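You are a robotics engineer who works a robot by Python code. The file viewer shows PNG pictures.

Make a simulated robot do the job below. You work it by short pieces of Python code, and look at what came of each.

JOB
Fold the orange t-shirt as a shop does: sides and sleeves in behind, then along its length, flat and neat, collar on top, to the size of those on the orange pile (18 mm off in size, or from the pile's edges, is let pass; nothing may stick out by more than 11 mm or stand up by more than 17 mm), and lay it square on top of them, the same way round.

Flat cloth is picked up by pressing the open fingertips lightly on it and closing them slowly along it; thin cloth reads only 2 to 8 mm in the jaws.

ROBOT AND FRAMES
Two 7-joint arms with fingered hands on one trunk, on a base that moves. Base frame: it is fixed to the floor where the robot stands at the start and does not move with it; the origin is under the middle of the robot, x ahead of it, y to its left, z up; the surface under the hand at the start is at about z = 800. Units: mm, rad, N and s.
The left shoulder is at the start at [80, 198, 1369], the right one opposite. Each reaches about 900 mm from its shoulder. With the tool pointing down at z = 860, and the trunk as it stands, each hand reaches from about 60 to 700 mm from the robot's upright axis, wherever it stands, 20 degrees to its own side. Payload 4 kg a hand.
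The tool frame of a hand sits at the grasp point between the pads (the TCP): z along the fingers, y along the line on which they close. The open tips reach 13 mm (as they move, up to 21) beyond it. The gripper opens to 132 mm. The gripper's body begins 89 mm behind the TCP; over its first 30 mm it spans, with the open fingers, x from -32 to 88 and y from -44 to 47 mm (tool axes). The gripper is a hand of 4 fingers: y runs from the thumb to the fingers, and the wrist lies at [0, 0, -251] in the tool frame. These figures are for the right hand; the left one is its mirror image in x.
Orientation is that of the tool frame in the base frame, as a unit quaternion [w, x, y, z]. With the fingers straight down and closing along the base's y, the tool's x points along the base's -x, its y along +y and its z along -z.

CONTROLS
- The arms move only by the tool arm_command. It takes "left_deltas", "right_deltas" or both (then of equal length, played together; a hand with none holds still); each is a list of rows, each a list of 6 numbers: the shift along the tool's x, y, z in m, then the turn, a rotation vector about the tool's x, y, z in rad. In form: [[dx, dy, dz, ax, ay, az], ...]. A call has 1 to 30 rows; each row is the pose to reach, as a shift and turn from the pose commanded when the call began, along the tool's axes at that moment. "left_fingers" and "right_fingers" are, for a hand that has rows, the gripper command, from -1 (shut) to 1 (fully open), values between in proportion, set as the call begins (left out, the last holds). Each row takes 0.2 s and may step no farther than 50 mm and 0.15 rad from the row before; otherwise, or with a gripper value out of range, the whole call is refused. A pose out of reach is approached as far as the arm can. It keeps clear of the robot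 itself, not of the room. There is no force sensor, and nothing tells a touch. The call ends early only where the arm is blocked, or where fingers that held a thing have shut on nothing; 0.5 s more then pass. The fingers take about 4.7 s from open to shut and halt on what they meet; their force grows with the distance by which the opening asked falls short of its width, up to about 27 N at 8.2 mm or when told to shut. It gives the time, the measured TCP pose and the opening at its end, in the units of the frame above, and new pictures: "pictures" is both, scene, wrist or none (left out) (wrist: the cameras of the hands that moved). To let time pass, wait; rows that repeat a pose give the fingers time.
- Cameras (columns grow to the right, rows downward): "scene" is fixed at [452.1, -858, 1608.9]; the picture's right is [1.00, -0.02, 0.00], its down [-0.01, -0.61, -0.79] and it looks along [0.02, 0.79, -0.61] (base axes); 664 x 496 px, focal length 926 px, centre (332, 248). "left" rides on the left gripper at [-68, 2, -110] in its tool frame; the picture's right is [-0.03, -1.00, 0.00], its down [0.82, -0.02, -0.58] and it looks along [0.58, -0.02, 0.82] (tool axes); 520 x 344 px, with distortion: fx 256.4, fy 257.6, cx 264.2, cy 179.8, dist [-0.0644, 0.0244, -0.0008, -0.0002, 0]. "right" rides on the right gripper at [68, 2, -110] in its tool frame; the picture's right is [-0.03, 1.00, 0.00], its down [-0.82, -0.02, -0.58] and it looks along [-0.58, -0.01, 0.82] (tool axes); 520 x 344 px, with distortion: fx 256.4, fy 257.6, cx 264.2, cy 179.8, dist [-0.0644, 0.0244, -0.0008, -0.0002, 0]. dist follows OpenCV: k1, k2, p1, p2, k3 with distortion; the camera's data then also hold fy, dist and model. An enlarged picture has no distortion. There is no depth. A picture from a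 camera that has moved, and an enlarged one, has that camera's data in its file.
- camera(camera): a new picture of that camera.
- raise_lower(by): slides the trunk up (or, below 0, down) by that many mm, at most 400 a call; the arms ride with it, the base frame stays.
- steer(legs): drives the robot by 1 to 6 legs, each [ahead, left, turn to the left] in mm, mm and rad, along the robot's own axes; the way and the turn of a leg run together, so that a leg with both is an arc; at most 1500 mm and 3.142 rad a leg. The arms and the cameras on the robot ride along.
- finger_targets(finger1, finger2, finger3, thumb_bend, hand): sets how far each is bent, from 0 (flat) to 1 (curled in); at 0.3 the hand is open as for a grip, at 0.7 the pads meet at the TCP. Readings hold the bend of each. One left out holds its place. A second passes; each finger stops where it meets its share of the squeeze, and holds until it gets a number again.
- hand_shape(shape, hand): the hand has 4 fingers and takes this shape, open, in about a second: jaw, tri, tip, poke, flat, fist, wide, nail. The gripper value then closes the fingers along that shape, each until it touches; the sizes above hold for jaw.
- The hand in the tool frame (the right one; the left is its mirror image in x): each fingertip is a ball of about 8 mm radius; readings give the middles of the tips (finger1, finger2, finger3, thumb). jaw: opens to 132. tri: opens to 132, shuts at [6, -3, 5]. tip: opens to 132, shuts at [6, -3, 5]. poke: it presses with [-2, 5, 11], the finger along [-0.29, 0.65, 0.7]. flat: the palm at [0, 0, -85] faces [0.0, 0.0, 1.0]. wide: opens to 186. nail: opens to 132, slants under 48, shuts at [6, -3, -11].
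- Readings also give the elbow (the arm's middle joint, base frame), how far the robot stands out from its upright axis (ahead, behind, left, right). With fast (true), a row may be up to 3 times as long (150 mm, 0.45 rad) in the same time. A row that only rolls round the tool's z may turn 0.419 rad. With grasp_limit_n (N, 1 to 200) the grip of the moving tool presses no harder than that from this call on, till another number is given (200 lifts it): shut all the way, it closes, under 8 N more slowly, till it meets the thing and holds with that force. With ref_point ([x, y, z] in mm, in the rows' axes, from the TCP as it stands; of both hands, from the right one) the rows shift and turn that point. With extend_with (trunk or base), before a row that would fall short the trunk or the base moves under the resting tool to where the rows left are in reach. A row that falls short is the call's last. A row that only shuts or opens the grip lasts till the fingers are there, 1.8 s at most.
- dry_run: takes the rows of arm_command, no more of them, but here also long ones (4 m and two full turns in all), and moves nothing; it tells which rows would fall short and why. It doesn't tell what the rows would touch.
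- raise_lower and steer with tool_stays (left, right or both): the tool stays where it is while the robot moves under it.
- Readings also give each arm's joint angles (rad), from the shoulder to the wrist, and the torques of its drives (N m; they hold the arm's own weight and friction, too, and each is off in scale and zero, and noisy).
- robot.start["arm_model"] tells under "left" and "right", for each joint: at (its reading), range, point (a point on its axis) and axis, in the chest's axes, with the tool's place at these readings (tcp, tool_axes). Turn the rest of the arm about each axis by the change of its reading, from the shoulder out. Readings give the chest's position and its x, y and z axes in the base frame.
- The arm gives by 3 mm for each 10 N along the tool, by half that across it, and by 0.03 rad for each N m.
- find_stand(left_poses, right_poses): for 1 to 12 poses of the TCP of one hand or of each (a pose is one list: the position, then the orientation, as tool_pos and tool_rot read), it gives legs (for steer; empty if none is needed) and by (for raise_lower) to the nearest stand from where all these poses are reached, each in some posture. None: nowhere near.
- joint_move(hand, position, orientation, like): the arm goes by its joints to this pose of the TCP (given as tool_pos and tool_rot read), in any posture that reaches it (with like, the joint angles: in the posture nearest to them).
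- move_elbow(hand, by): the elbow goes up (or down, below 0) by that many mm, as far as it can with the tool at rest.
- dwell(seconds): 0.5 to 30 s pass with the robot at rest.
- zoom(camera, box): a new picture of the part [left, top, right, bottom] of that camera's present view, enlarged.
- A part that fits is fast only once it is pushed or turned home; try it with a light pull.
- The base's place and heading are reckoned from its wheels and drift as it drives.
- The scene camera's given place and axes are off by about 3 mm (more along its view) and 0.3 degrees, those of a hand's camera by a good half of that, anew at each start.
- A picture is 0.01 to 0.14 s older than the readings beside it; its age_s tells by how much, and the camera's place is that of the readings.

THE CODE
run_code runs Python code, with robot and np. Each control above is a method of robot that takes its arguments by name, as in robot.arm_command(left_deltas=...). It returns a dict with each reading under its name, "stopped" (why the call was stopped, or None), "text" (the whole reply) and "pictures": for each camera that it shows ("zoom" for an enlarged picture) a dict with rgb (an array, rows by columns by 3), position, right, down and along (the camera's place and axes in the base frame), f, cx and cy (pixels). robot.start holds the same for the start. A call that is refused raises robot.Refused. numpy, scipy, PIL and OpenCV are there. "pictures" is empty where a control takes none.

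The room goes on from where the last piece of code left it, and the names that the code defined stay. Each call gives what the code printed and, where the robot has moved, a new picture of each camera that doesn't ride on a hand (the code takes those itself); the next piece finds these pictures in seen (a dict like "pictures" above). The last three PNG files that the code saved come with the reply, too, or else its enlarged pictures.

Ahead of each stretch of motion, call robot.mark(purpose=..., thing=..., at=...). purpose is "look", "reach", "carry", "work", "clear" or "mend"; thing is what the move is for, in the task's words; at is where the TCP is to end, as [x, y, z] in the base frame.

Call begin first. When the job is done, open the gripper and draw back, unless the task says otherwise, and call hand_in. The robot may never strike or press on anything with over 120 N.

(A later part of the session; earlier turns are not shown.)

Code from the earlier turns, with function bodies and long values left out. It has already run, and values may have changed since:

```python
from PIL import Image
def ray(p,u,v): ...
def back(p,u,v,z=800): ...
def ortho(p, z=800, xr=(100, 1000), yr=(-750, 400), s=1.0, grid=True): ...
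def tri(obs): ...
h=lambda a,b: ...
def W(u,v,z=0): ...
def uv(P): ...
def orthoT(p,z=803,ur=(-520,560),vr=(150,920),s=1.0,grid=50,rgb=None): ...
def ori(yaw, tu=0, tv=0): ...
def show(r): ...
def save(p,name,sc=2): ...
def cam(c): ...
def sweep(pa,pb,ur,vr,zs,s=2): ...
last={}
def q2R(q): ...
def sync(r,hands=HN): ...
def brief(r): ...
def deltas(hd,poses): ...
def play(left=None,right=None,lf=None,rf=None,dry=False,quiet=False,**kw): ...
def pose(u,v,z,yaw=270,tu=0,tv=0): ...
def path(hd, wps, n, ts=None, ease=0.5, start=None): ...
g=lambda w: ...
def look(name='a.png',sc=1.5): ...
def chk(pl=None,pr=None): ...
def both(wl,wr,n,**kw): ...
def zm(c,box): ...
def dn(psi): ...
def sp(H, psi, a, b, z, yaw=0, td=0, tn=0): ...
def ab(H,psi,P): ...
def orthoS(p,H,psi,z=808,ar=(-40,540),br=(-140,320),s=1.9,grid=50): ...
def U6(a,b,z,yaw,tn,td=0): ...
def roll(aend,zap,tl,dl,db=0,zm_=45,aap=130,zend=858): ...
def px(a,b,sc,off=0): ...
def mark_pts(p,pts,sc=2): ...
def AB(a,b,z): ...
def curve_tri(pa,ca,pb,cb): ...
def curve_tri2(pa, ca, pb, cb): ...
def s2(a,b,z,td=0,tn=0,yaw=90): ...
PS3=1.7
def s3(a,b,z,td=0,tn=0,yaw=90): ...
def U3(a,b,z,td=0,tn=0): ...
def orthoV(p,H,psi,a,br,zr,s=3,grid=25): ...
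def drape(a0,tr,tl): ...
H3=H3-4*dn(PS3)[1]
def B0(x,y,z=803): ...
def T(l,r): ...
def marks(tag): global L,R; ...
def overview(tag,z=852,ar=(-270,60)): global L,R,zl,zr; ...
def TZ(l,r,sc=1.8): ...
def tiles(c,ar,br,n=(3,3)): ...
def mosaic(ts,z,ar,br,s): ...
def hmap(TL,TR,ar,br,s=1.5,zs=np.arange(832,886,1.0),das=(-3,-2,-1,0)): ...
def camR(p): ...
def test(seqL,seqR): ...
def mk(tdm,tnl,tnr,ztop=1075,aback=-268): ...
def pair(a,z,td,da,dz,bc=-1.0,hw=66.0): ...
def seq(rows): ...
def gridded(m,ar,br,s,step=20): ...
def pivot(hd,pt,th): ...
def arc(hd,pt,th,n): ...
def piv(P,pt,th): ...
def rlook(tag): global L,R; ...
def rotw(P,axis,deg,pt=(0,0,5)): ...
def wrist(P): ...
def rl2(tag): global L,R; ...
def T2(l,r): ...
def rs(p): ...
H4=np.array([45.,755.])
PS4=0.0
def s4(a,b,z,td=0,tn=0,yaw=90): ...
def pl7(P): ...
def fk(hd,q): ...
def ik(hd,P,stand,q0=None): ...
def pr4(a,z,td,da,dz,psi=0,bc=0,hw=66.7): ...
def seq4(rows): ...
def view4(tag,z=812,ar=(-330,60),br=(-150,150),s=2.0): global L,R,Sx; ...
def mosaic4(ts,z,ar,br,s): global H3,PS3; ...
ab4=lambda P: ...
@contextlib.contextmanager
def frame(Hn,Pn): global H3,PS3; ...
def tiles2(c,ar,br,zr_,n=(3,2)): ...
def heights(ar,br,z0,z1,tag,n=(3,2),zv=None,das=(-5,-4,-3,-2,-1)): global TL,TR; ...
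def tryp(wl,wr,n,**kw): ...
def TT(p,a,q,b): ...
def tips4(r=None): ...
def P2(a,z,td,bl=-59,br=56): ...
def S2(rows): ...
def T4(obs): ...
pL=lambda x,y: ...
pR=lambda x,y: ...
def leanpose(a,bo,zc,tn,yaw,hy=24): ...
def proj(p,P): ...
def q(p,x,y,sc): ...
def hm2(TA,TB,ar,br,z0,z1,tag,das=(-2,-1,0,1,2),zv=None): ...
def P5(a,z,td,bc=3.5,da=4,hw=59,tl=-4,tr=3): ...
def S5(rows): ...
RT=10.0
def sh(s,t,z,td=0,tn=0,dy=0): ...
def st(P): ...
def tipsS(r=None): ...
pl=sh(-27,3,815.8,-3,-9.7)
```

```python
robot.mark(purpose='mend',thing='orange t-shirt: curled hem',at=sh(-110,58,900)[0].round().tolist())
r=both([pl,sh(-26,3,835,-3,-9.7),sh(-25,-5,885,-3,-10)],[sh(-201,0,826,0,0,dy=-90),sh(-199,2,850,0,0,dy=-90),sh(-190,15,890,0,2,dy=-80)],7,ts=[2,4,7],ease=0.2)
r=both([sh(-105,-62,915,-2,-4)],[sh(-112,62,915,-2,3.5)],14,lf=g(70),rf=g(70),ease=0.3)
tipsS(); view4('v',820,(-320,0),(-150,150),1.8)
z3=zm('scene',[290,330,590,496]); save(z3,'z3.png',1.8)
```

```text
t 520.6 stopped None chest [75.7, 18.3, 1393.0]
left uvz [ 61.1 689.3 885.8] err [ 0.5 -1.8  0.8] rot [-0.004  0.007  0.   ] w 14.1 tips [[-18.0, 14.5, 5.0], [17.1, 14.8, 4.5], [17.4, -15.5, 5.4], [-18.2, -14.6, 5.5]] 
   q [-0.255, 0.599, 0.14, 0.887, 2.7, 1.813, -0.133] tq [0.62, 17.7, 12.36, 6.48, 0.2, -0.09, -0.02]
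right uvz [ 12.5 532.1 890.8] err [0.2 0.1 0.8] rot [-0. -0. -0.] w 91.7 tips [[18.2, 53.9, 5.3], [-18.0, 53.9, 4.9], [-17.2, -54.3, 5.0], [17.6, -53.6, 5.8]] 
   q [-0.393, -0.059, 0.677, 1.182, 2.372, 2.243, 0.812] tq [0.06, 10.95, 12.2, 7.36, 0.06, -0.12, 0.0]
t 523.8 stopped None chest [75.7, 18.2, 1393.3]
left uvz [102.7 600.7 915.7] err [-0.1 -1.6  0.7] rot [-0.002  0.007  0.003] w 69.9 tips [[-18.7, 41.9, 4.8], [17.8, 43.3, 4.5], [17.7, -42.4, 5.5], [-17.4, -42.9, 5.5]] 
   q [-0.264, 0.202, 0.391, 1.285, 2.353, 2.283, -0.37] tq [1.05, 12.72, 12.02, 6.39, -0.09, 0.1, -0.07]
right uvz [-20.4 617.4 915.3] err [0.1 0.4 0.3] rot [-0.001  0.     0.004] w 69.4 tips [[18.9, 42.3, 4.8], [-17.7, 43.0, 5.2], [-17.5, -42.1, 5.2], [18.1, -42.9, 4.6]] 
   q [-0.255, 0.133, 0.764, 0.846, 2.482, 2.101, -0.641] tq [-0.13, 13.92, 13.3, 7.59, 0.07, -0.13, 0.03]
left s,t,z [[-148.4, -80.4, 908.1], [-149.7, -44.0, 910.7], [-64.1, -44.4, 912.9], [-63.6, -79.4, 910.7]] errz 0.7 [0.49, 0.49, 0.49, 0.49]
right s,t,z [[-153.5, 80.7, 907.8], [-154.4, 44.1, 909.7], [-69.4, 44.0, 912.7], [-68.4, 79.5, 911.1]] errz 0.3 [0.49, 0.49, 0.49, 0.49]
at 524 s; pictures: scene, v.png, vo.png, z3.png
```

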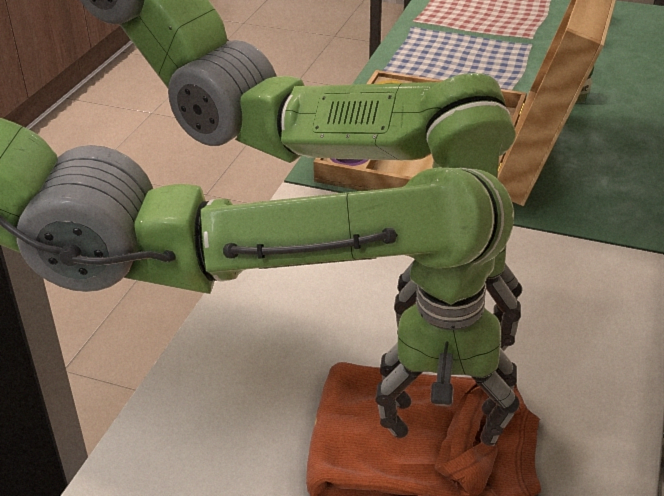

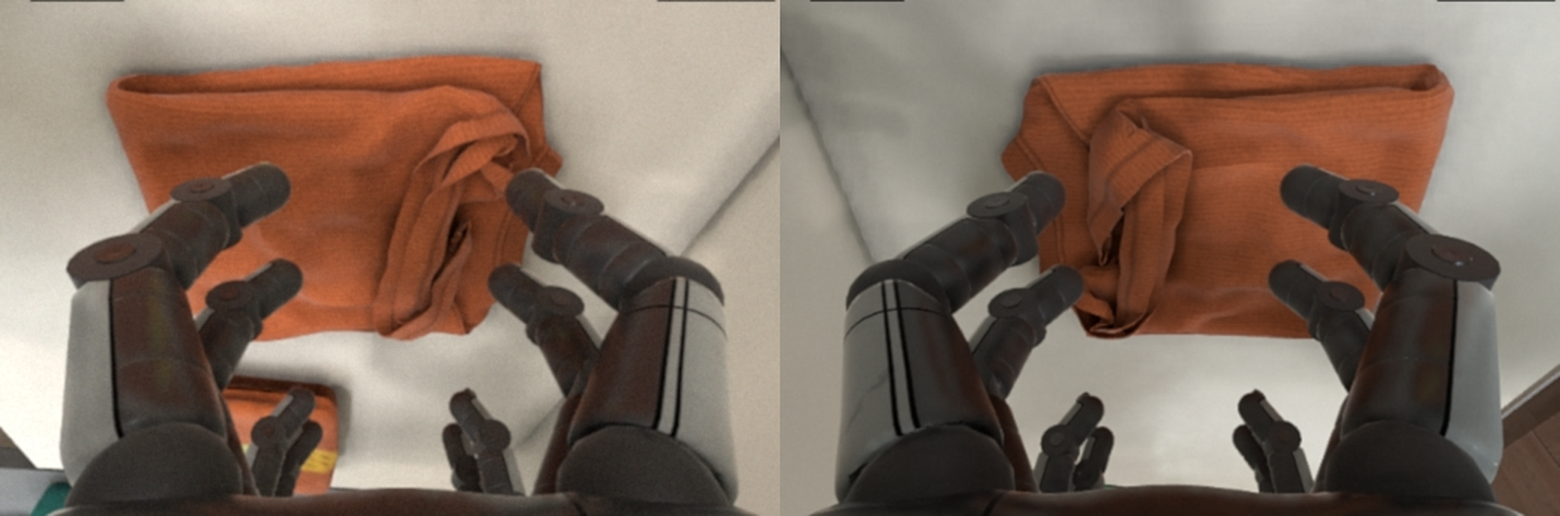

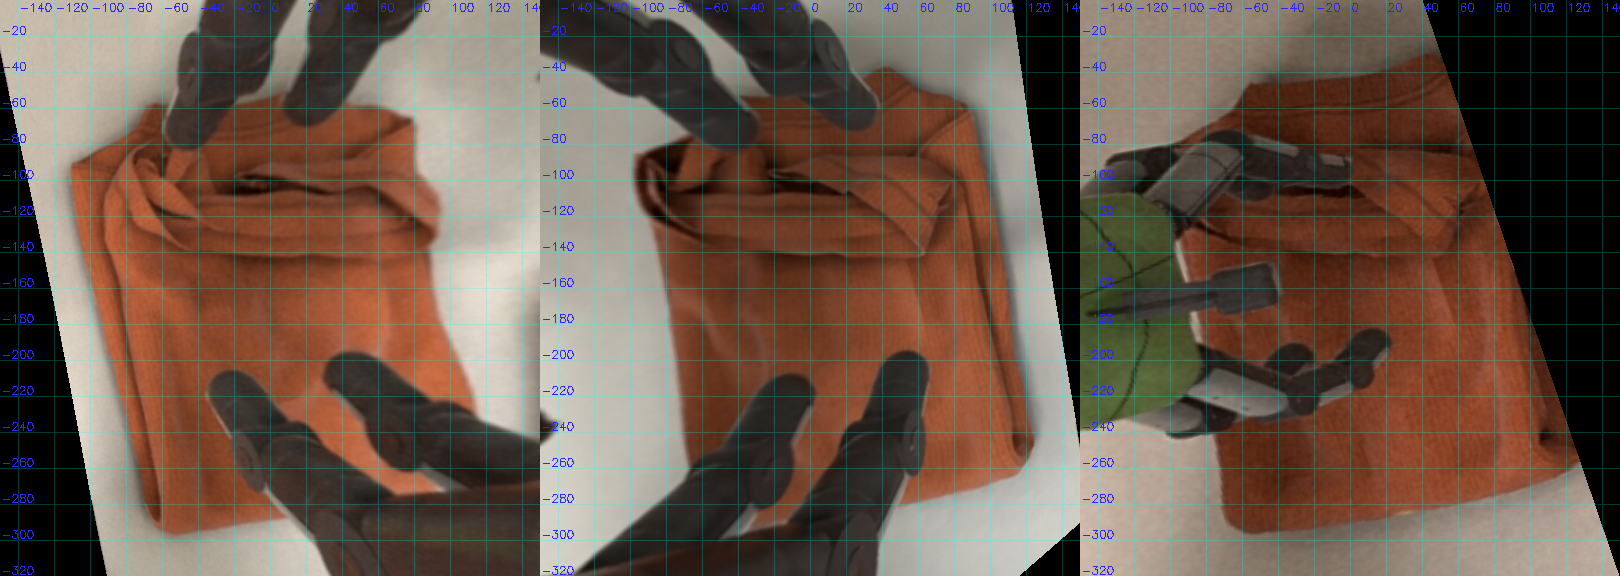

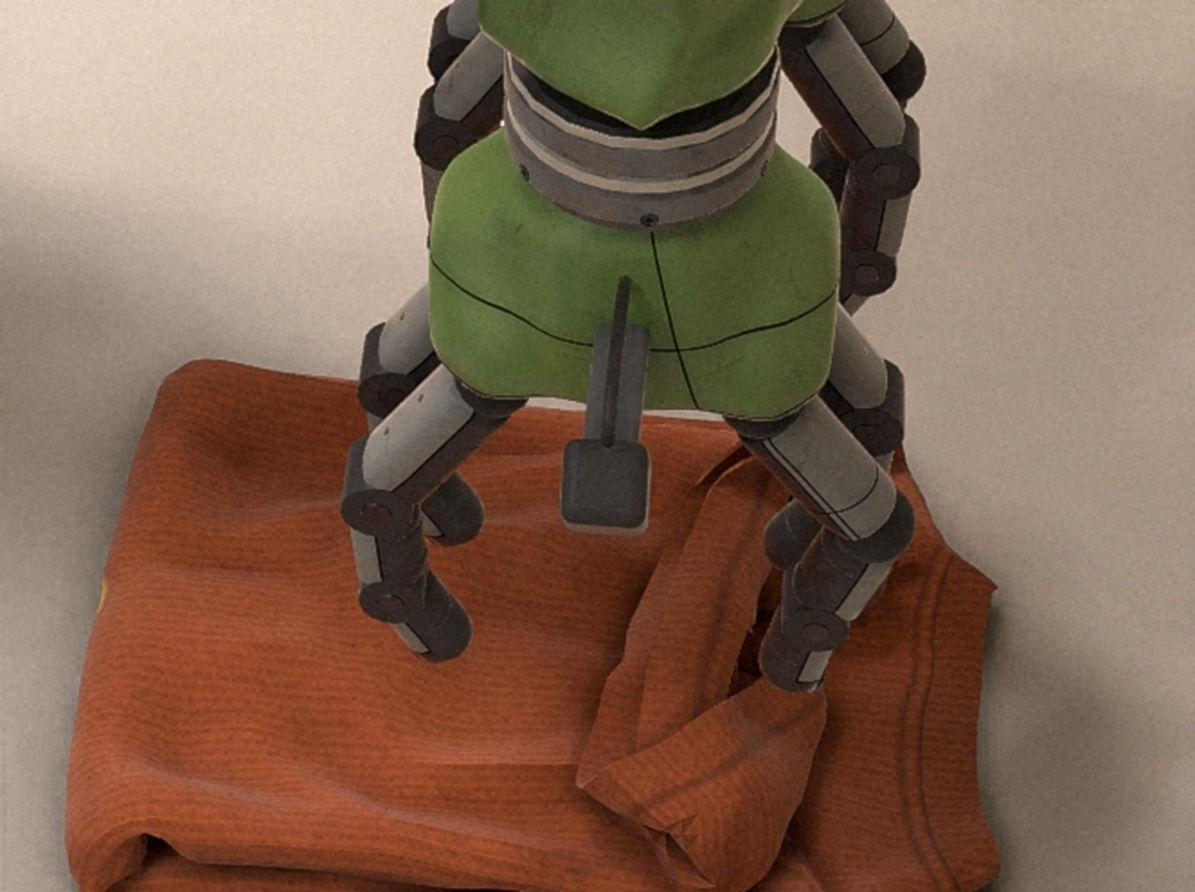

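```python
N0=np.array([-41,-12.0])
robot.mark(purpose='mend',thing='orange t-shirt: curled hem',at=sh(-88,38,838)[0].round().tolist())
wl=[sh(-165,-60,860,0,-7),sh(-172,-60,824.5,0,-8)]
wr=[sh(-94,42,875,-12,5),sh(-90,40,838.5,-14,5)]
r=both(wl,wr,9)
tipsS(); L,R=look('a.png',1.6)
```

```text
t 526.1 stopped None chest [74.8, 18.6, 1393.4]
left uvz [ 87.1 532.9 825.7] err [ 0.9 -1.3  1.2] rot [-0.002  0.01  -0.006] w 69.9 tips [[-18.7, 41.9, 4.8], [17.8, 43.3, 4.5], [17.7, -42.4, 5.5], [-17.4, -42.9, 5.5]] 
   q [-0.298, 0.049, 0.258, 1.381, 2.602, 1.983, -0.168] tq [0.89, 9.11, 9.36, 5.96, 0.08, 0.02, 0.04]
right uvz [  2.  633.  839.3] err [0.  0.7 0.8] rot [ 0.     0.001 -0.001] w 69.4 tips [[18.9, 42.3, 4.8], [-17.7, 43.0, 5.2], [-17.5, -42.1, 5.2], [18.1, -42.9, 4.6]] 
   q [-0.286, 0.103, 0.543, 0.942, 2.731, 1.593, -0.375] tq [0.1, 13.35, 12.28, 6.96, 0.01, -0.26, -0.08]
left s,t,z [[-214.9, -79.2, 818.4], [-216.5, -43.1, 823.4], [-130.8, -42.7, 822.7], [-130.0, -77.5, 818.1]] errz 1.2 [0.49, 0.49, 0.49, 0.49]
right s,t,z [[-129.0, 58.0, 822.8], [-130.0, 21.5, 825.4], [-47.4, 22.7, 846.0], [-46.4, 58.2, 843.6]] errz 0.8 [0.49, 0.49, 0.49, 0.49]
at 526 s; pictures: scene, a.png
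```

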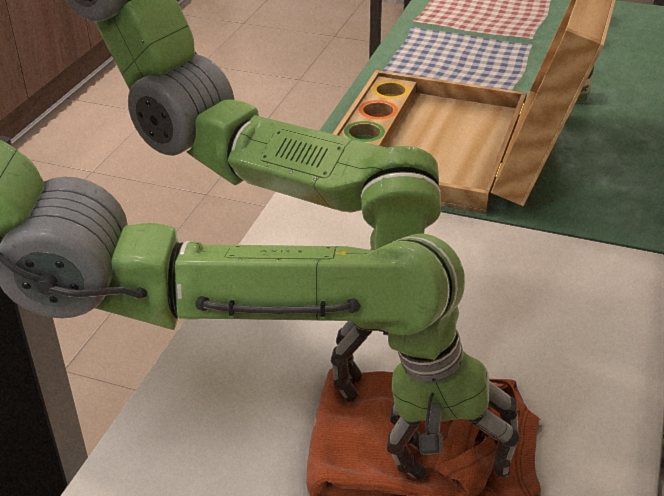

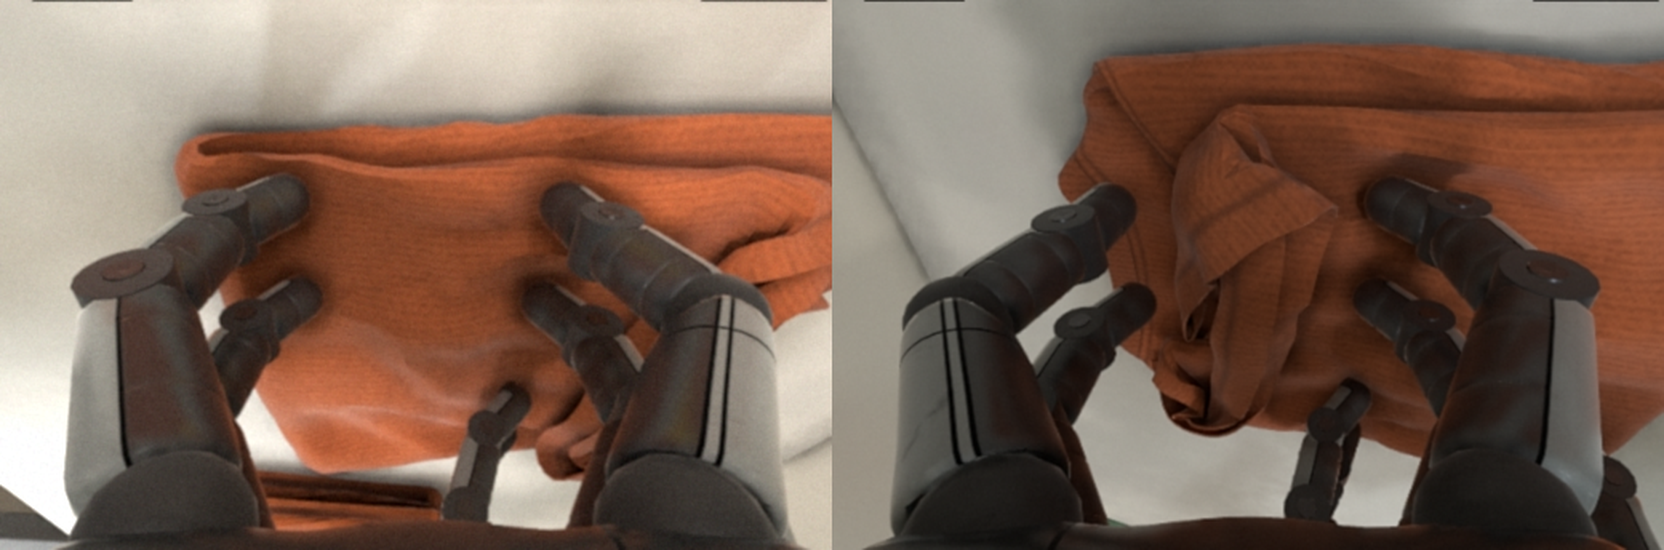

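```python
pl=sh(-172,-60,823.7,0,-8)
r=both([pl,pl],[sh(-80,40,838.5,-14,5),sh(-35,42,838.5,-14,5)],8,ts=[1.5,8],ease=0)
tipsS(); L,R=look('a.png',1.6)
z3=zm('scene',[390,350,590,496]); save(z3,'z3.png',1.6)
```

```text
t 531.1 stopped None chest [75.5, 18.6, 1393.2]
left uvz [ 86.9 533.1 825. ] err [ 0.7 -1.1  1.3] rot [-0.002  0.01  -0.006] w 69.9 tips [[-17.8, 43.2, 5.0], [17.8, 43.3, 4.5], [17.7, -42.4, 5.5], [-18.8, -43.1, 5.1]] 
   q [-0.3, 0.049, 0.257, 1.381, 2.604, 1.981, -0.164] tq [0.43, 8.22, 9.06, 5.82, 0.03, 0.23, -0.05]
right uvz [  9.9 687.3 838.7] err [0.3 0.5 0.2] rot [ 0.002  0.002 -0.001] w 69.9 tips [[18.9, 42.3, 4.8], [-17.7, 43.0, 5.2], [-17.5, -42.1, 5.2], [18.1, -42.9, 4.6]] 
   q [-0.272, 0.384, 0.389, 0.721, 2.784, 1.477, -0.351] tq [-0.24, 16.07, 13.37, 7.69, -0.17, -0.37, 0.01]
left s,t,z [[-216.0, -78.1, 817.6], [-216.4, -42.8, 822.7], [-130.6, -42.3, 822.0], [-129.7, -78.6, 817.6]] errz 1.3 [0.49, 0.49, 0.49, 0.49]
right s,t,z [[-74.2, 59.7, 822.2], [-75.2, 23.2, 824.9], [7.5, 24.4, 845.3], [8.4, 59.9, 842.9]] errz 0.2 [0.49, 0.49, 0.49, 0.49]
at 532 s; pictures: scene, a.png, z3.png
```

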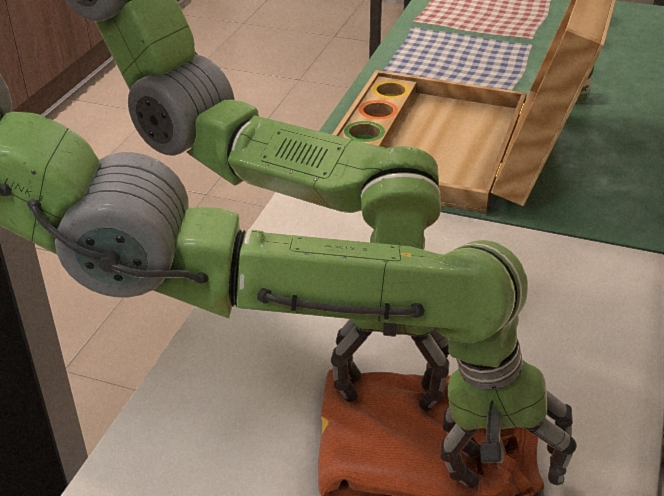

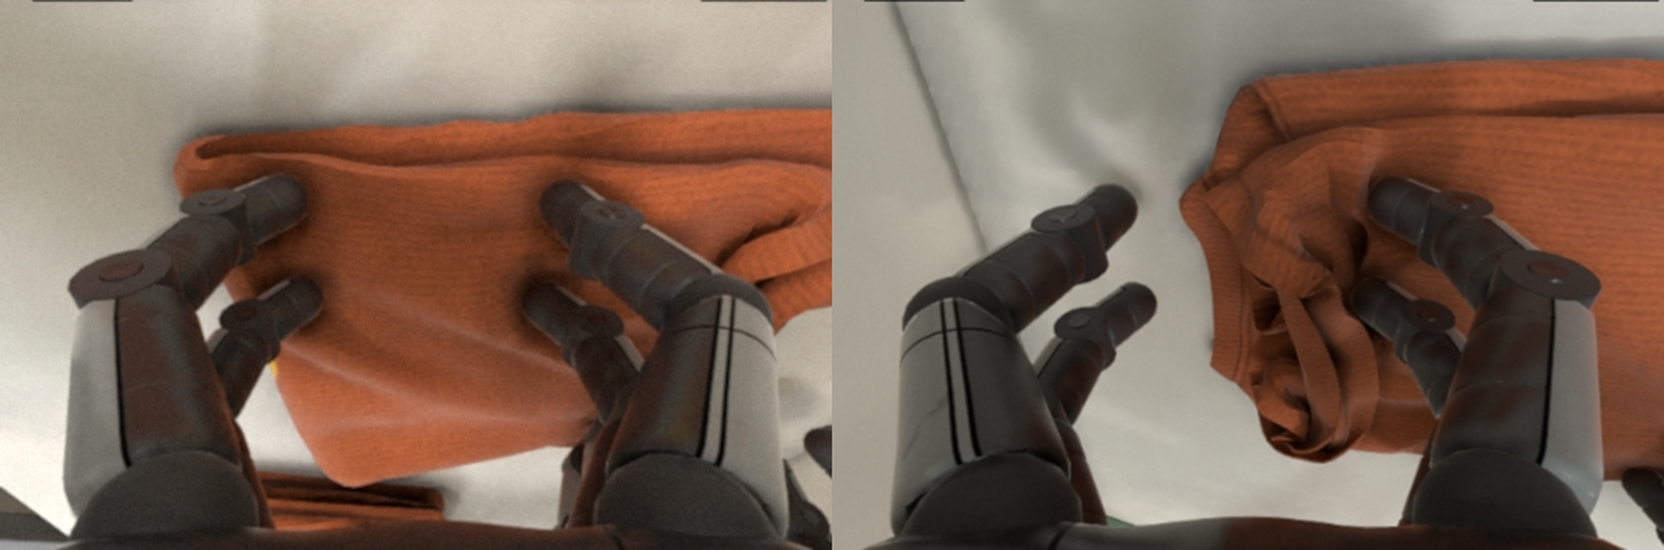

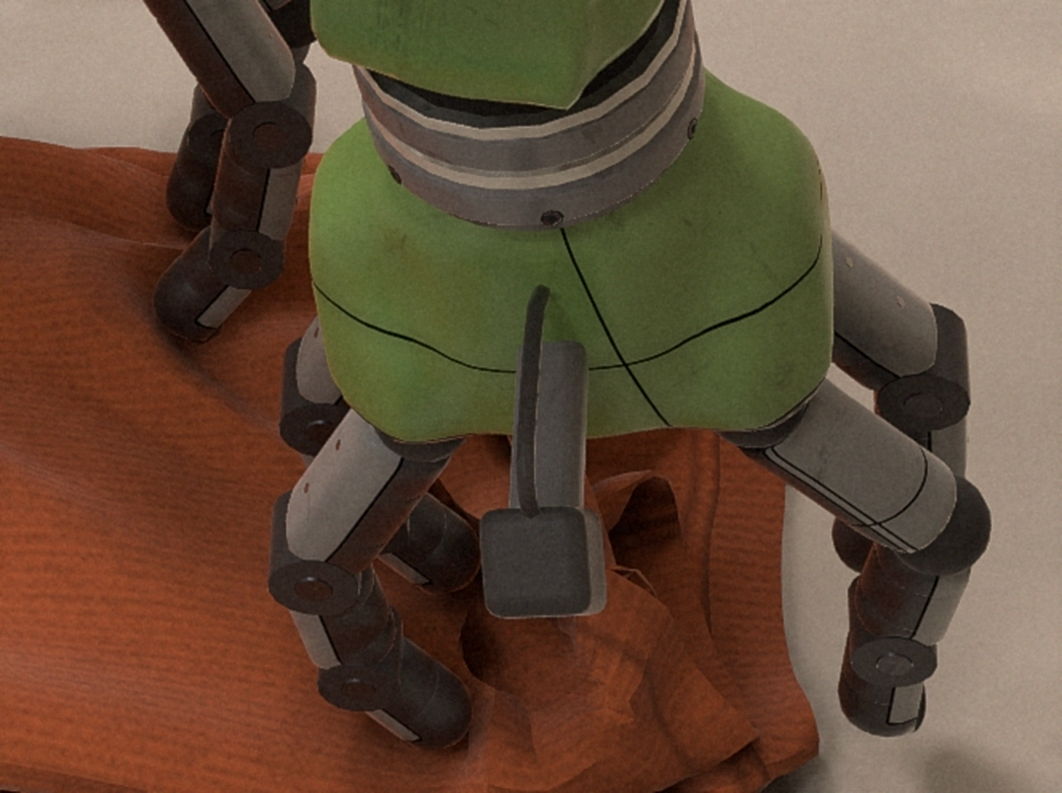

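```python
r=both([pl,pl],[sh(-33,38,848,-15,5),sh(8,26,850,-17,5)],8,ts=[2,8],ease=0)
tipsS(); L,R=look('a.png',1.6)
z3=zm('scene',[390,350,590,496]); save(z3,'z3.png',1.6)
```

```text
t 533.8 stopped None chest [76.0, 18.6, 1393.2]
left uvz [ 87.1 532.9 824.8] err [ 0.9 -1.3  1.1] rot [-0.002  0.01  -0.006] w 70.0 tips [[-17.8, 43.2, 5.0], [17.8, 43.3, 4.5], [17.7, -42.4, 5.5], [-18.0, -42.5, 5.5]] 
   q [-0.3, 0.047, 0.258, 1.381, 2.602, 1.981, -0.166] tq [0.53, 8.45, 9.35, 5.82, -0.01, 0.16, -0.02]
right uvz [ 33.2 727.  850. ] err [0.5 0.6 0. ] rot [ 0.006 -0.002  0.001] w 69.9 tips [[18.3, 43.6, 6.2], [-17.7, 43.0, 5.2], [-17.5, -42.1, 5.2], [18.1, -42.9, 4.6]] 
   q [-0.297, 0.583, 0.262, 0.588, 2.824, 1.337, -0.279] tq [-0.17, 18.33, 13.35, 7.42, -0.04, -0.32, -0.01]
left s,t,z [[-216.2, -78.3, 817.4], [-216.5, -43.1, 822.5], [-130.8, -42.7, 821.8], [-130.4, -78.0, 817.1]] errz 1.1 [0.49, 0.49, 0.49, 0.48]
right s,t,z [[-31.1, 42.8, 830.1], [-31.3, 7.1, 834.3], [50.2, 8.2, 858.6], [51.3, 43.8, 856.3]] errz 0.0 [0.49, 0.49, 0.49, 0.49]
at 534 s; pictures: scene, a.png, z3.png
```

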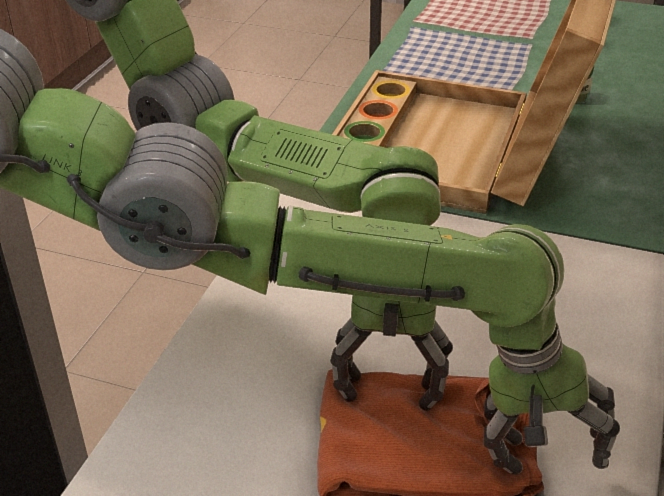

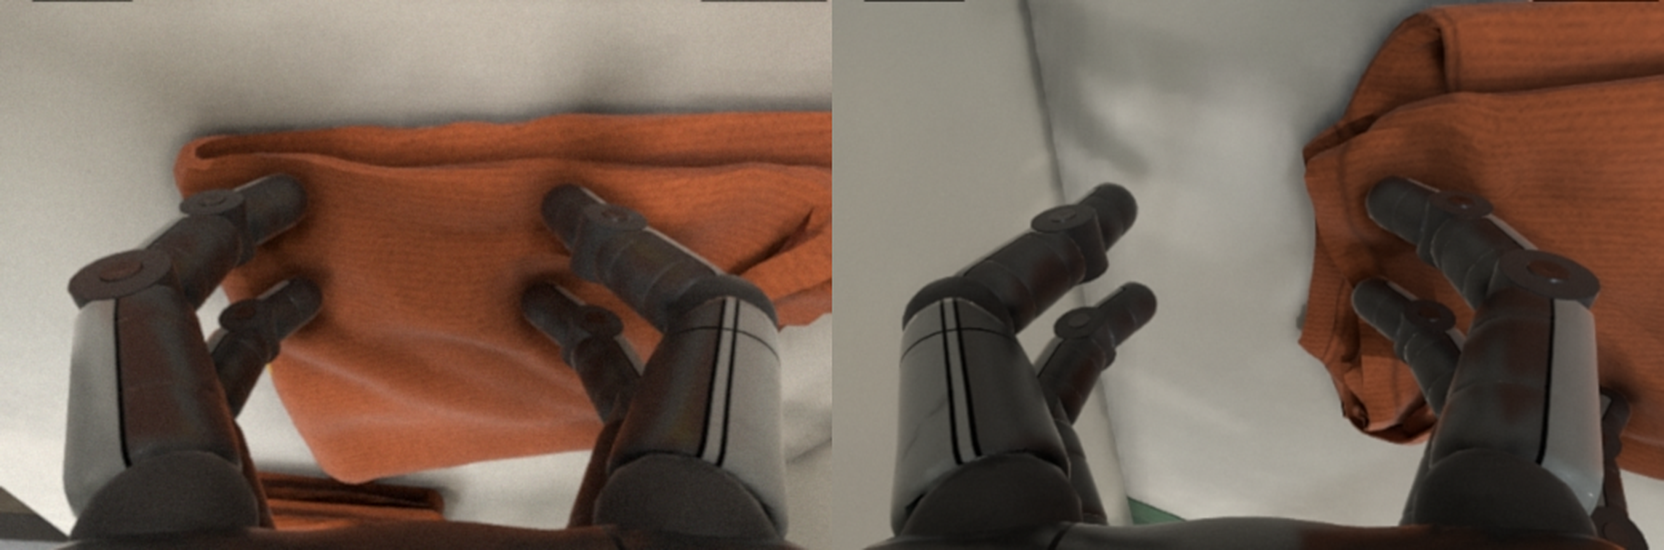

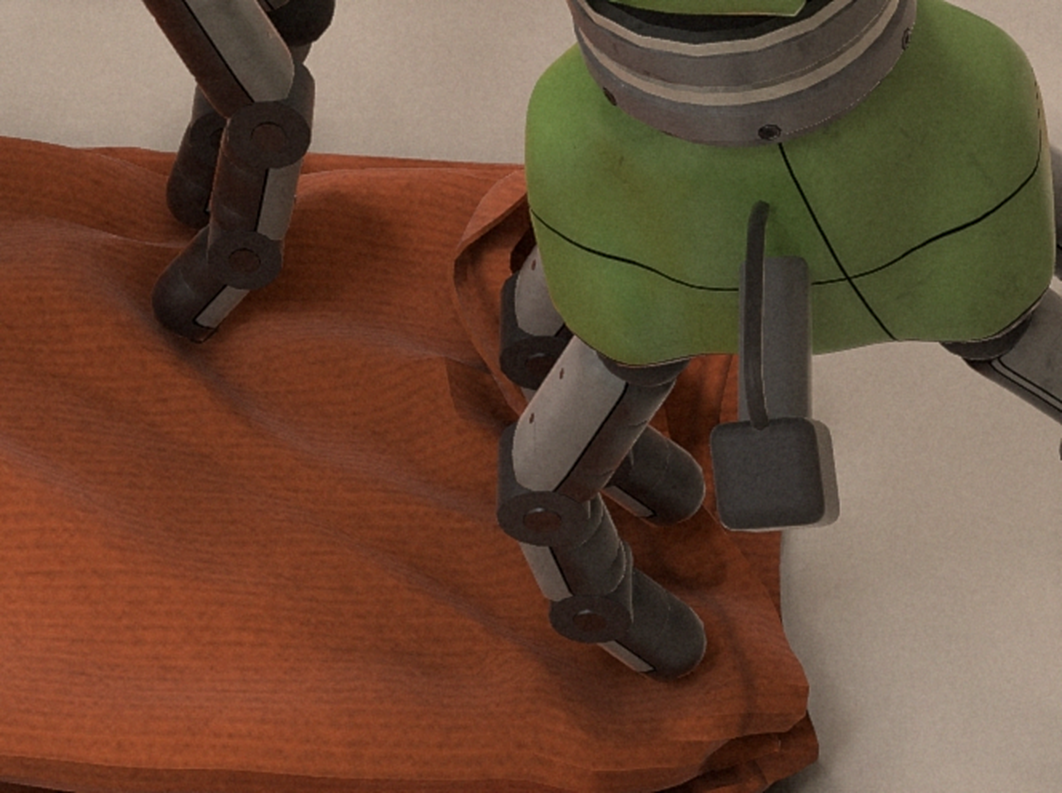

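```python
robot.mark(purpose='mend',thing='orange t-shirt: curled hem',at=sh(-60,-52,850)[0].round().tolist())
wl=[sh(-170,-60,850,0,-8),sh(-105,-60,900,-8,-5)]
wr=[sh(8,28,880,-17,5),sh(-120,66,905,-4,6)]
r=both(wl,wr,10,ts=[2.5,10],ease=0.3)
tipsS(); view4('v',820,(-320,0),(-150,150),1.8)
z2=zm('left',[230,40,400,230]); save(z2,'z2.png',2.2)
```

```text
t 536.7 stopped None chest [75.9, 18.3, 1394.1]
left uvz [ 98.5 598.8 900.6] err [ 0.7 -1.4  0.6] rot [ 0.001  0.009 -0.001] w 69.9 tips [[-17.8, 43.2, 5.0], [17.8, 43.3, 4.5], [17.7, -42.4, 5.5], [-19.6, -43.2, 4.4]] 
   q [-0.293, 0.155, 0.304, 1.414, 2.421, 2.117, -0.253] tq [0.63, 11.66, 11.47, 6.92, 0.04, -0.12, -0.05]
right uvz [-27.8 608.  905.8] err [1.  0.7 0.8] rot [-0.004 -0.001  0.001] w 69.9 tips [[18.3, 43.6, 6.2], [-17.7, 43.0, 5.2], [-17.5, -42.1, 5.2], [18.1, -42.9, 4.6]] 
   q [-0.222, 0.03, 0.824, 0.88, 2.564, 2.03, -0.627] tq [-0.39, 13.64, 13.13, 7.0, -0.04, 0.01, -0.05]
left s,t,z [[-148.2, -78.1, 888.2], [-148.6, -42.6, 891.5], [-63.6, -43.0, 902.5], [-62.7, -80.3, 900.8]] errz 0.6 [0.49, 0.49, 0.49, 0.48]
right s,t,z [[-162.1, 82.6, 894.6], [-161.7, 46.9, 899.3], [-76.9, 47.3, 905.5], [-75.9, 82.8, 902.5]] errz 0.8 [0.49, 0.49, 0.49, 0.49]
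at 537 s; pictures: scene, v.png, vo.png, z2.png
```

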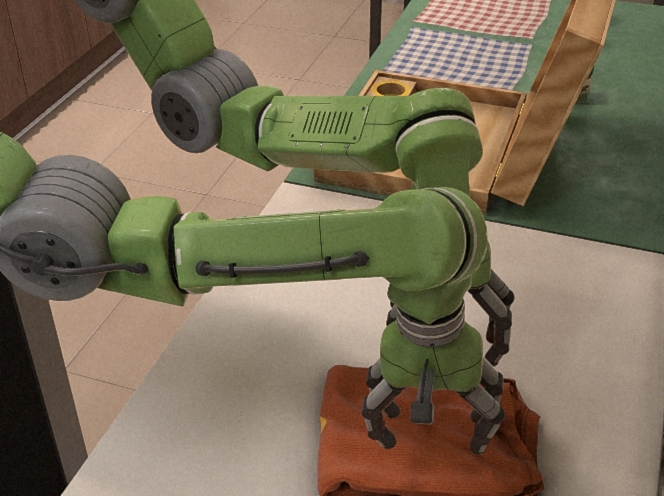

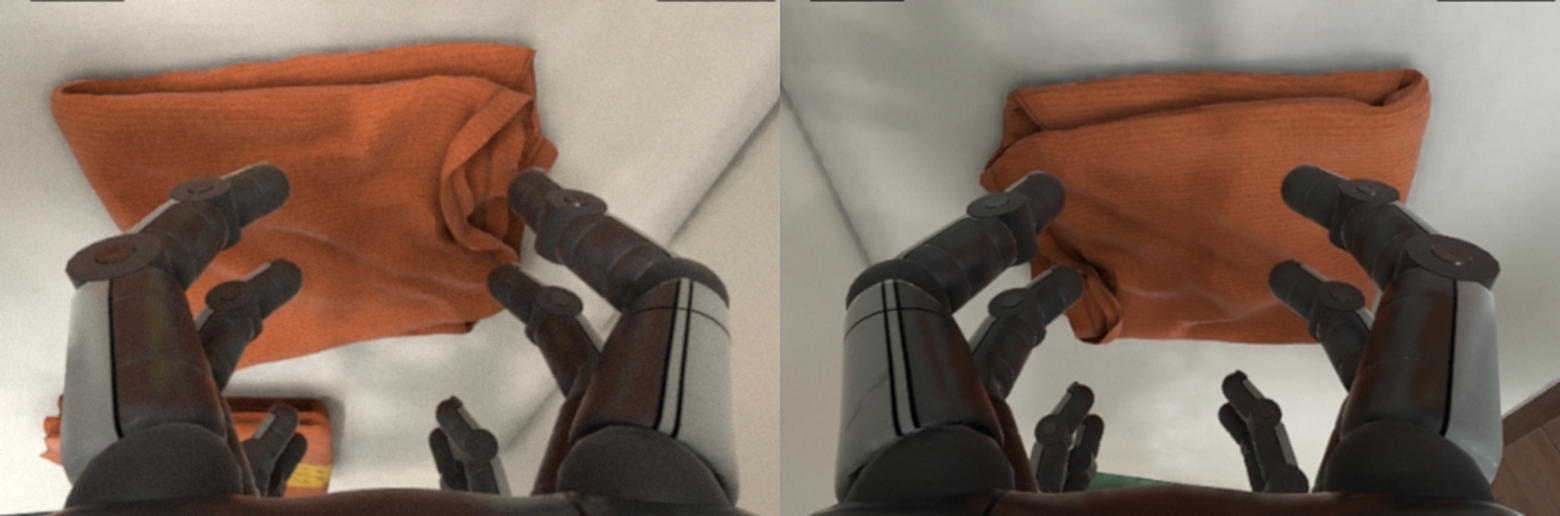

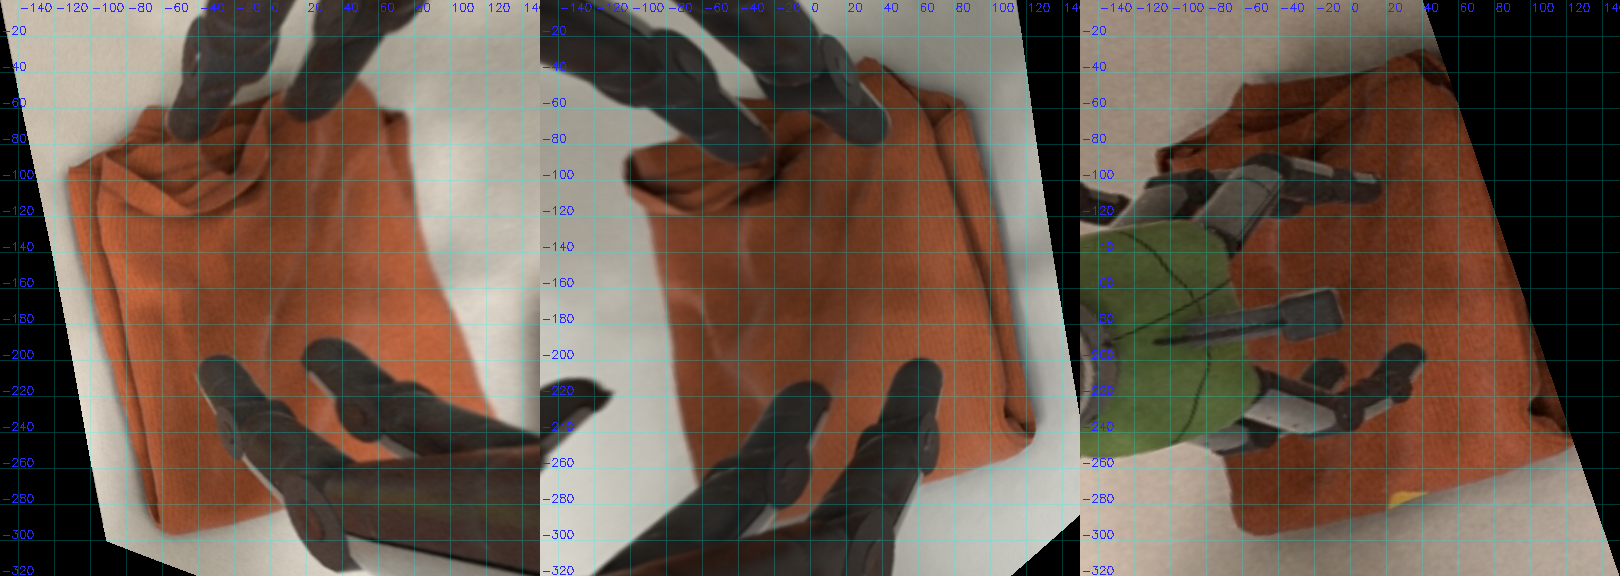

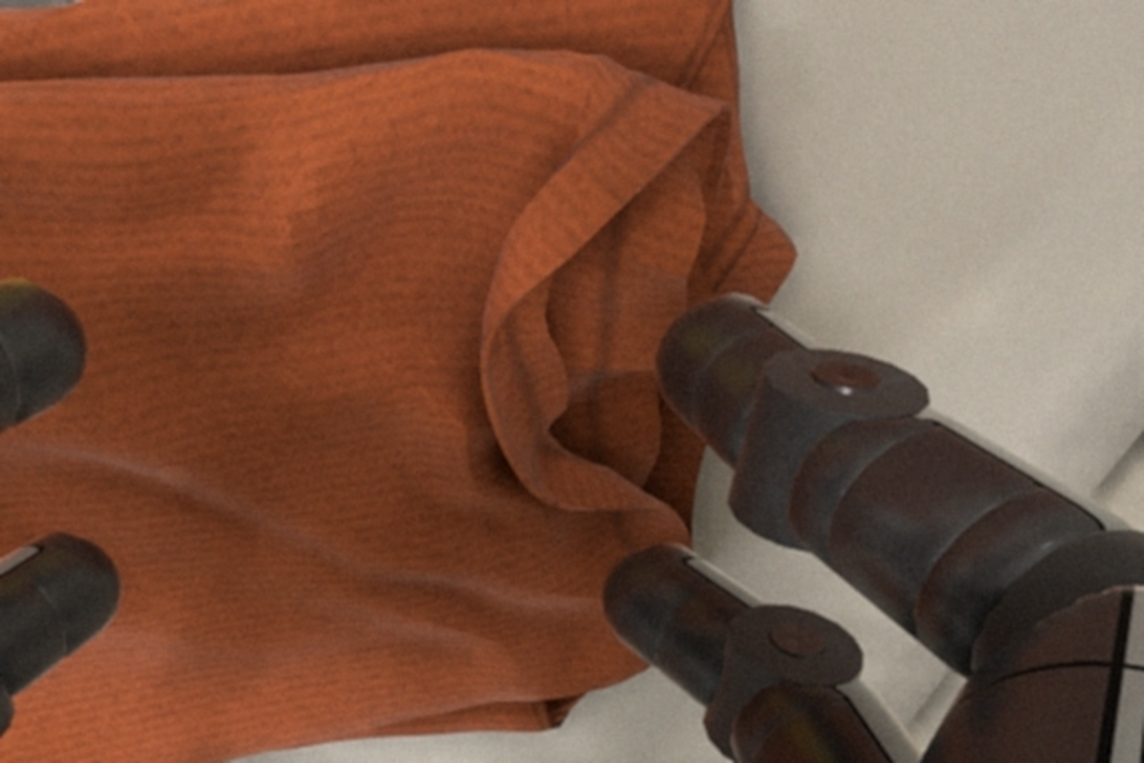

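```python
def stview(tag,z,sr=(-280,30),tr=(-130,130),s=2.2,pics=None):
    global H3,PS3
    ps=pics or [cam('left'),cam('right'),cam('scene')]
    h,p=H3,PS3
    H3=uv(s4(N0[0],N0[1],800)[0])[:2]; PS3=PS4+RT*SG
    try: ims=[gridded(mosaic(q_ if isinstance(q_,list) else [q_],z,sr,tr,s),sr,tr,s) for q_ in ps]
    finally: H3,PS3=h,p
    Image.fromarray(np.hstack(ims)).save(tag+'.png')
print(PS4,H4,dn(0),dn(10),uv(sh(100,0,800)[0]-sh(0,0,800)[0]))
SG=1 if np.allclose(np.array(dn(10)[0])*100,uv(sh(100,0,800)[0]-sh(0,0,800)[0])[:2],atol=1) else -1
z1=zm('right',[110,35,260,150]); save(z1,'z1.png',2)
stview('o',818,(-270,20),(-125,125),2.1)
```

```text
0.0 [ 45. 755.] (array([0., 1.]), array([-1.,  0.])) (array([0.17364818, 0.98480775]), array([-0.98480775,  0.17364818])) [17.36481777 98.4807753   0.        ]
at 537 s; pictures: z1.png, o.png
```

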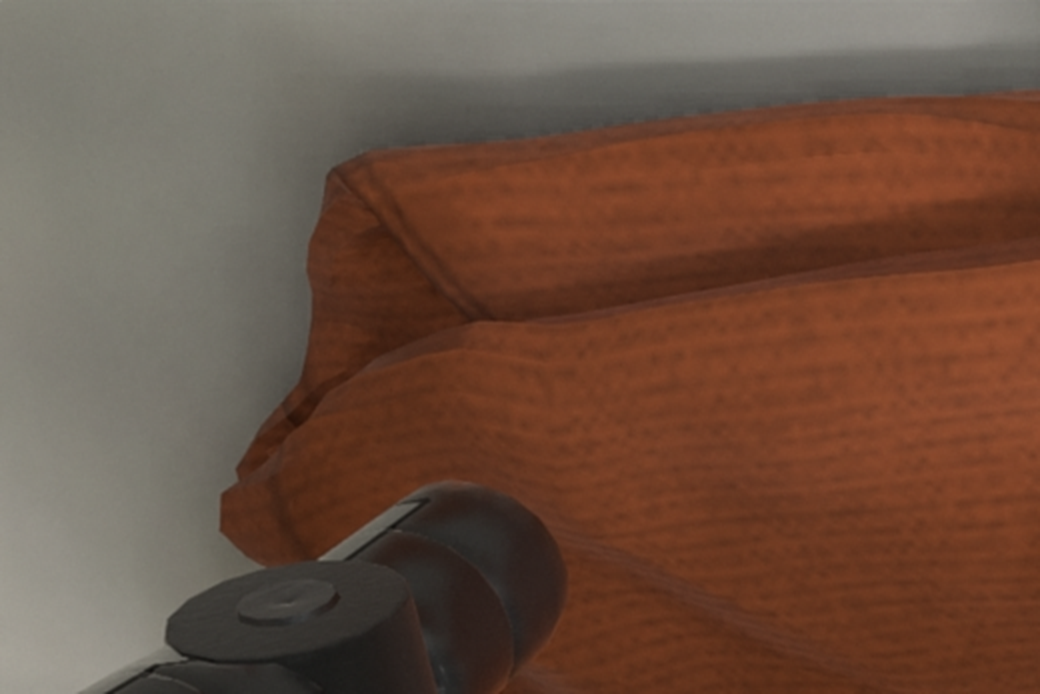

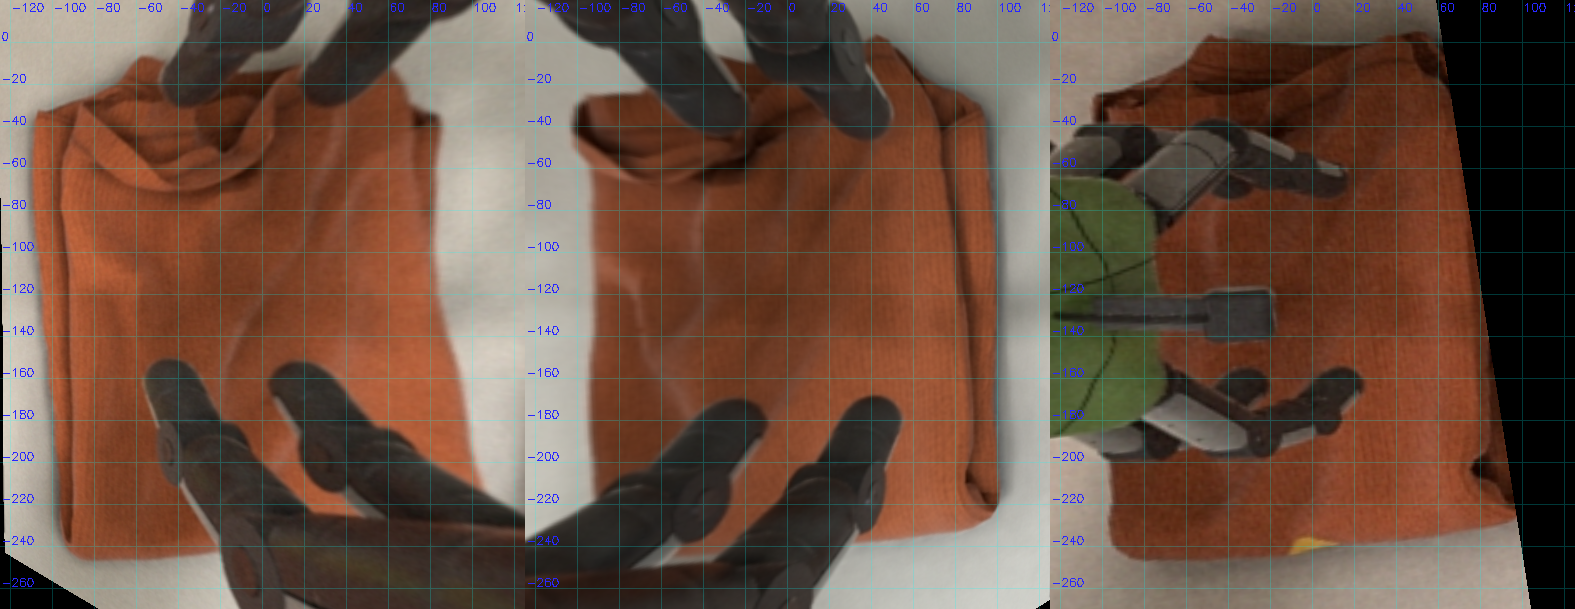

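```python
def posefor(sp_,tp_,zc,tool_pt,td,tn,dy):
    P,Rm=sh(0,0,800,td,tn,dy); T=sh(sp_,tp_,zc)[0]
    return (T-Rm@np.array(tool_pt,float),Rm)
robot.mark(purpose='mend',thing='orange t-shirt: curled hem',at=sh(-88,59,822)[0].round().tolist())
r=robot.finger_targets(finger1=0.47,finger2=0.47,finger3=0.12,thumb_bend=0.47,hand='right'); last.update(r)
th=last['right_fingertips'][3]; print(last['right_fingertips'])
pr0=posefor(-43,84,835,th,4.4,8,-8); pr1=posefor(-43,84,811.0,th,4.4,8,-8)
wl=[sh(-70,-56,880,-13,-5),sh(-50,-54,851,-14,-5)]
r=both(wl,[pr0,pr1],9,ts=[6,9])
tipsS(); L,R=look('a.png',1.6)
```

```text
[[17.5, 46.0, 6.5], [-18.2, 45.8, 5.0], [-17.8, -66.7, 2.1], [18.2, -45.5, 5.1]]
t 540.3 stopped None chest [76.0, 18.3, 1394.2]
left uvz [102.6 653.4 852. ] err [ 1.1 -2.   1. ] rot [-0.     0.009  0.   ] w 69.9 tips [[-17.8, 43.2, 5.0], [17.8, 43.3, 4.5], [17.7, -42.4, 5.5], [-19.6, -43.2, 4.4]] 
   q [-0.276, 0.3, 0.15, 1.232, 2.581, 1.712, -0.066] tq [0.28, 13.36, 11.65, 6.88, -0.07, -0.23, -0.03]
right uvz [-17.2 642.3 824. ] err [0.4 1.4 1.3] rot [-0.004 -0.002 -0.001] w 75.7 tips [[17.5, 46.0, 6.5], [-18.2, 45.8, 5.0], [-17.5, -86.7, -2.1], [18.6, -45.5, 4.6]] 
   q [-0.208, 0.578, 0.3, 0.478, 2.759, 1.712, -0.38] tq [-0.55, 16.86, 11.47, 6.32, 0.07, -0.07, 0.04]
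left s,t,z [[-92.2, -72.4, 835.3], [-92.8, -37.0, 838.5], [-9.5, -37.7, 858.4], [-8.5, -74.9, 856.7]] errz 1.0 [0.49, 0.49, 0.49, 0.48]
right s,t,z [[-131.9, 70.8, 819.6], [-126.4, 36.0, 825.5], [4.8, 55.4, 820.4], [-41.6, 84.4, 813.0]] errz 1.3 [0.47, 0.47, 0.18, 0.44]
at 540 s; pictures: scene, a.png
```

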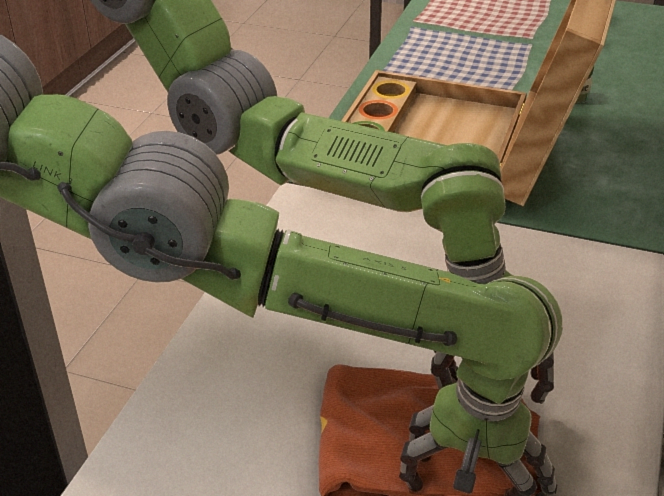

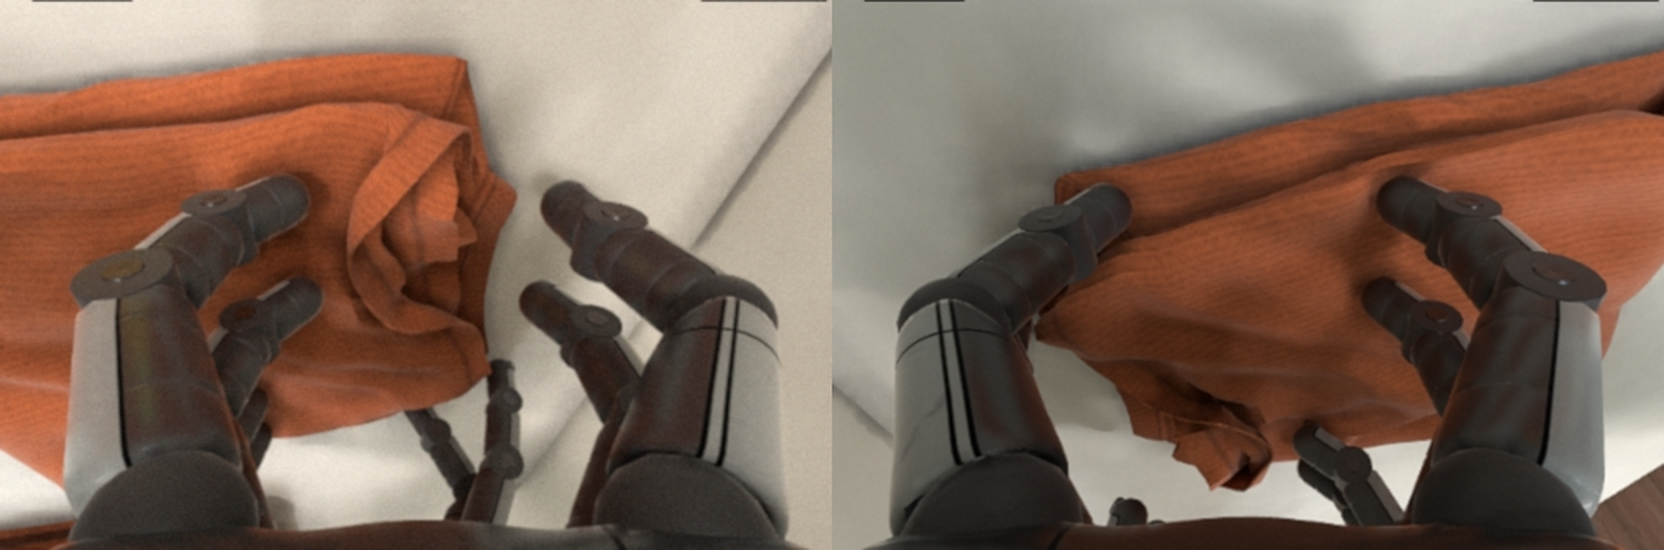

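```python
r=both([sh(-30,-52,852,-14,-5),sh(14,-50,850,-17,-5)],None,9,ts=[3,9],ease=0.1)
r=robot.finger_targets(finger1=0.31,finger2=0.31,hand='right'); last.update(r)
tipsS(); L,R=look('a.png',1.6); stview('o',818,(-270,20),(-125,125),2.1)
```

```text
t 542.5 stopped None chest [76.4, 18.0, 1394.1]
left uvz [109.3 717.5 850.8] err [ 0.6 -1.6  0.8] rot [ 0.001  0.011 -0.001] w 69.9 tips [[-17.8, 43.2, 5.0], [17.8, 43.3, 4.5], [17.7, -42.4, 5.5], [-19.6, -43.2, 4.4]] 
   q [-0.239, 0.52, 0.061, 0.99, 2.649, 1.504, -0.012] tq [0.26, 15.9, 12.3, 6.99, -0.18, -0.16, -0.04]
right uvz [-16.9 642.5 823.6] err [0.8 1.5 0.9] rot [-0.004 -0.002 -0.001] w 75.5 tips [[17.7, 46.0, 4.9], [-18.2, 45.8, 5.0], [-17.7, -91.5, -4.3], [18.0, -43.8, 4.7]] 
   q [-0.209, 0.576, 0.302, 0.48, 2.759, 1.712, -0.379] tq [-0.28, 15.53, 11.44, 6.05, 0.01, 0.13, 0.0]
left s,t,z [[-27.1, -67.8, 832.2], [-27.9, -32.4, 835.4], [54.3, -33.2, 859.5], [55.3, -70.5, 858.0]] errz 1.0 [0.49, 0.49, 0.49, 0.48]
right s,t,z [[-142.3, 69.5, 819.9], [-136.7, 34.8, 824.5], [9.5, 55.7, 820.9], [-44.9, 82.7, 814.2]] errz 0.3 [0.4, 0.41, 0.13, 0.45]
at 544 s; pictures: scene, a.png, o.png
```

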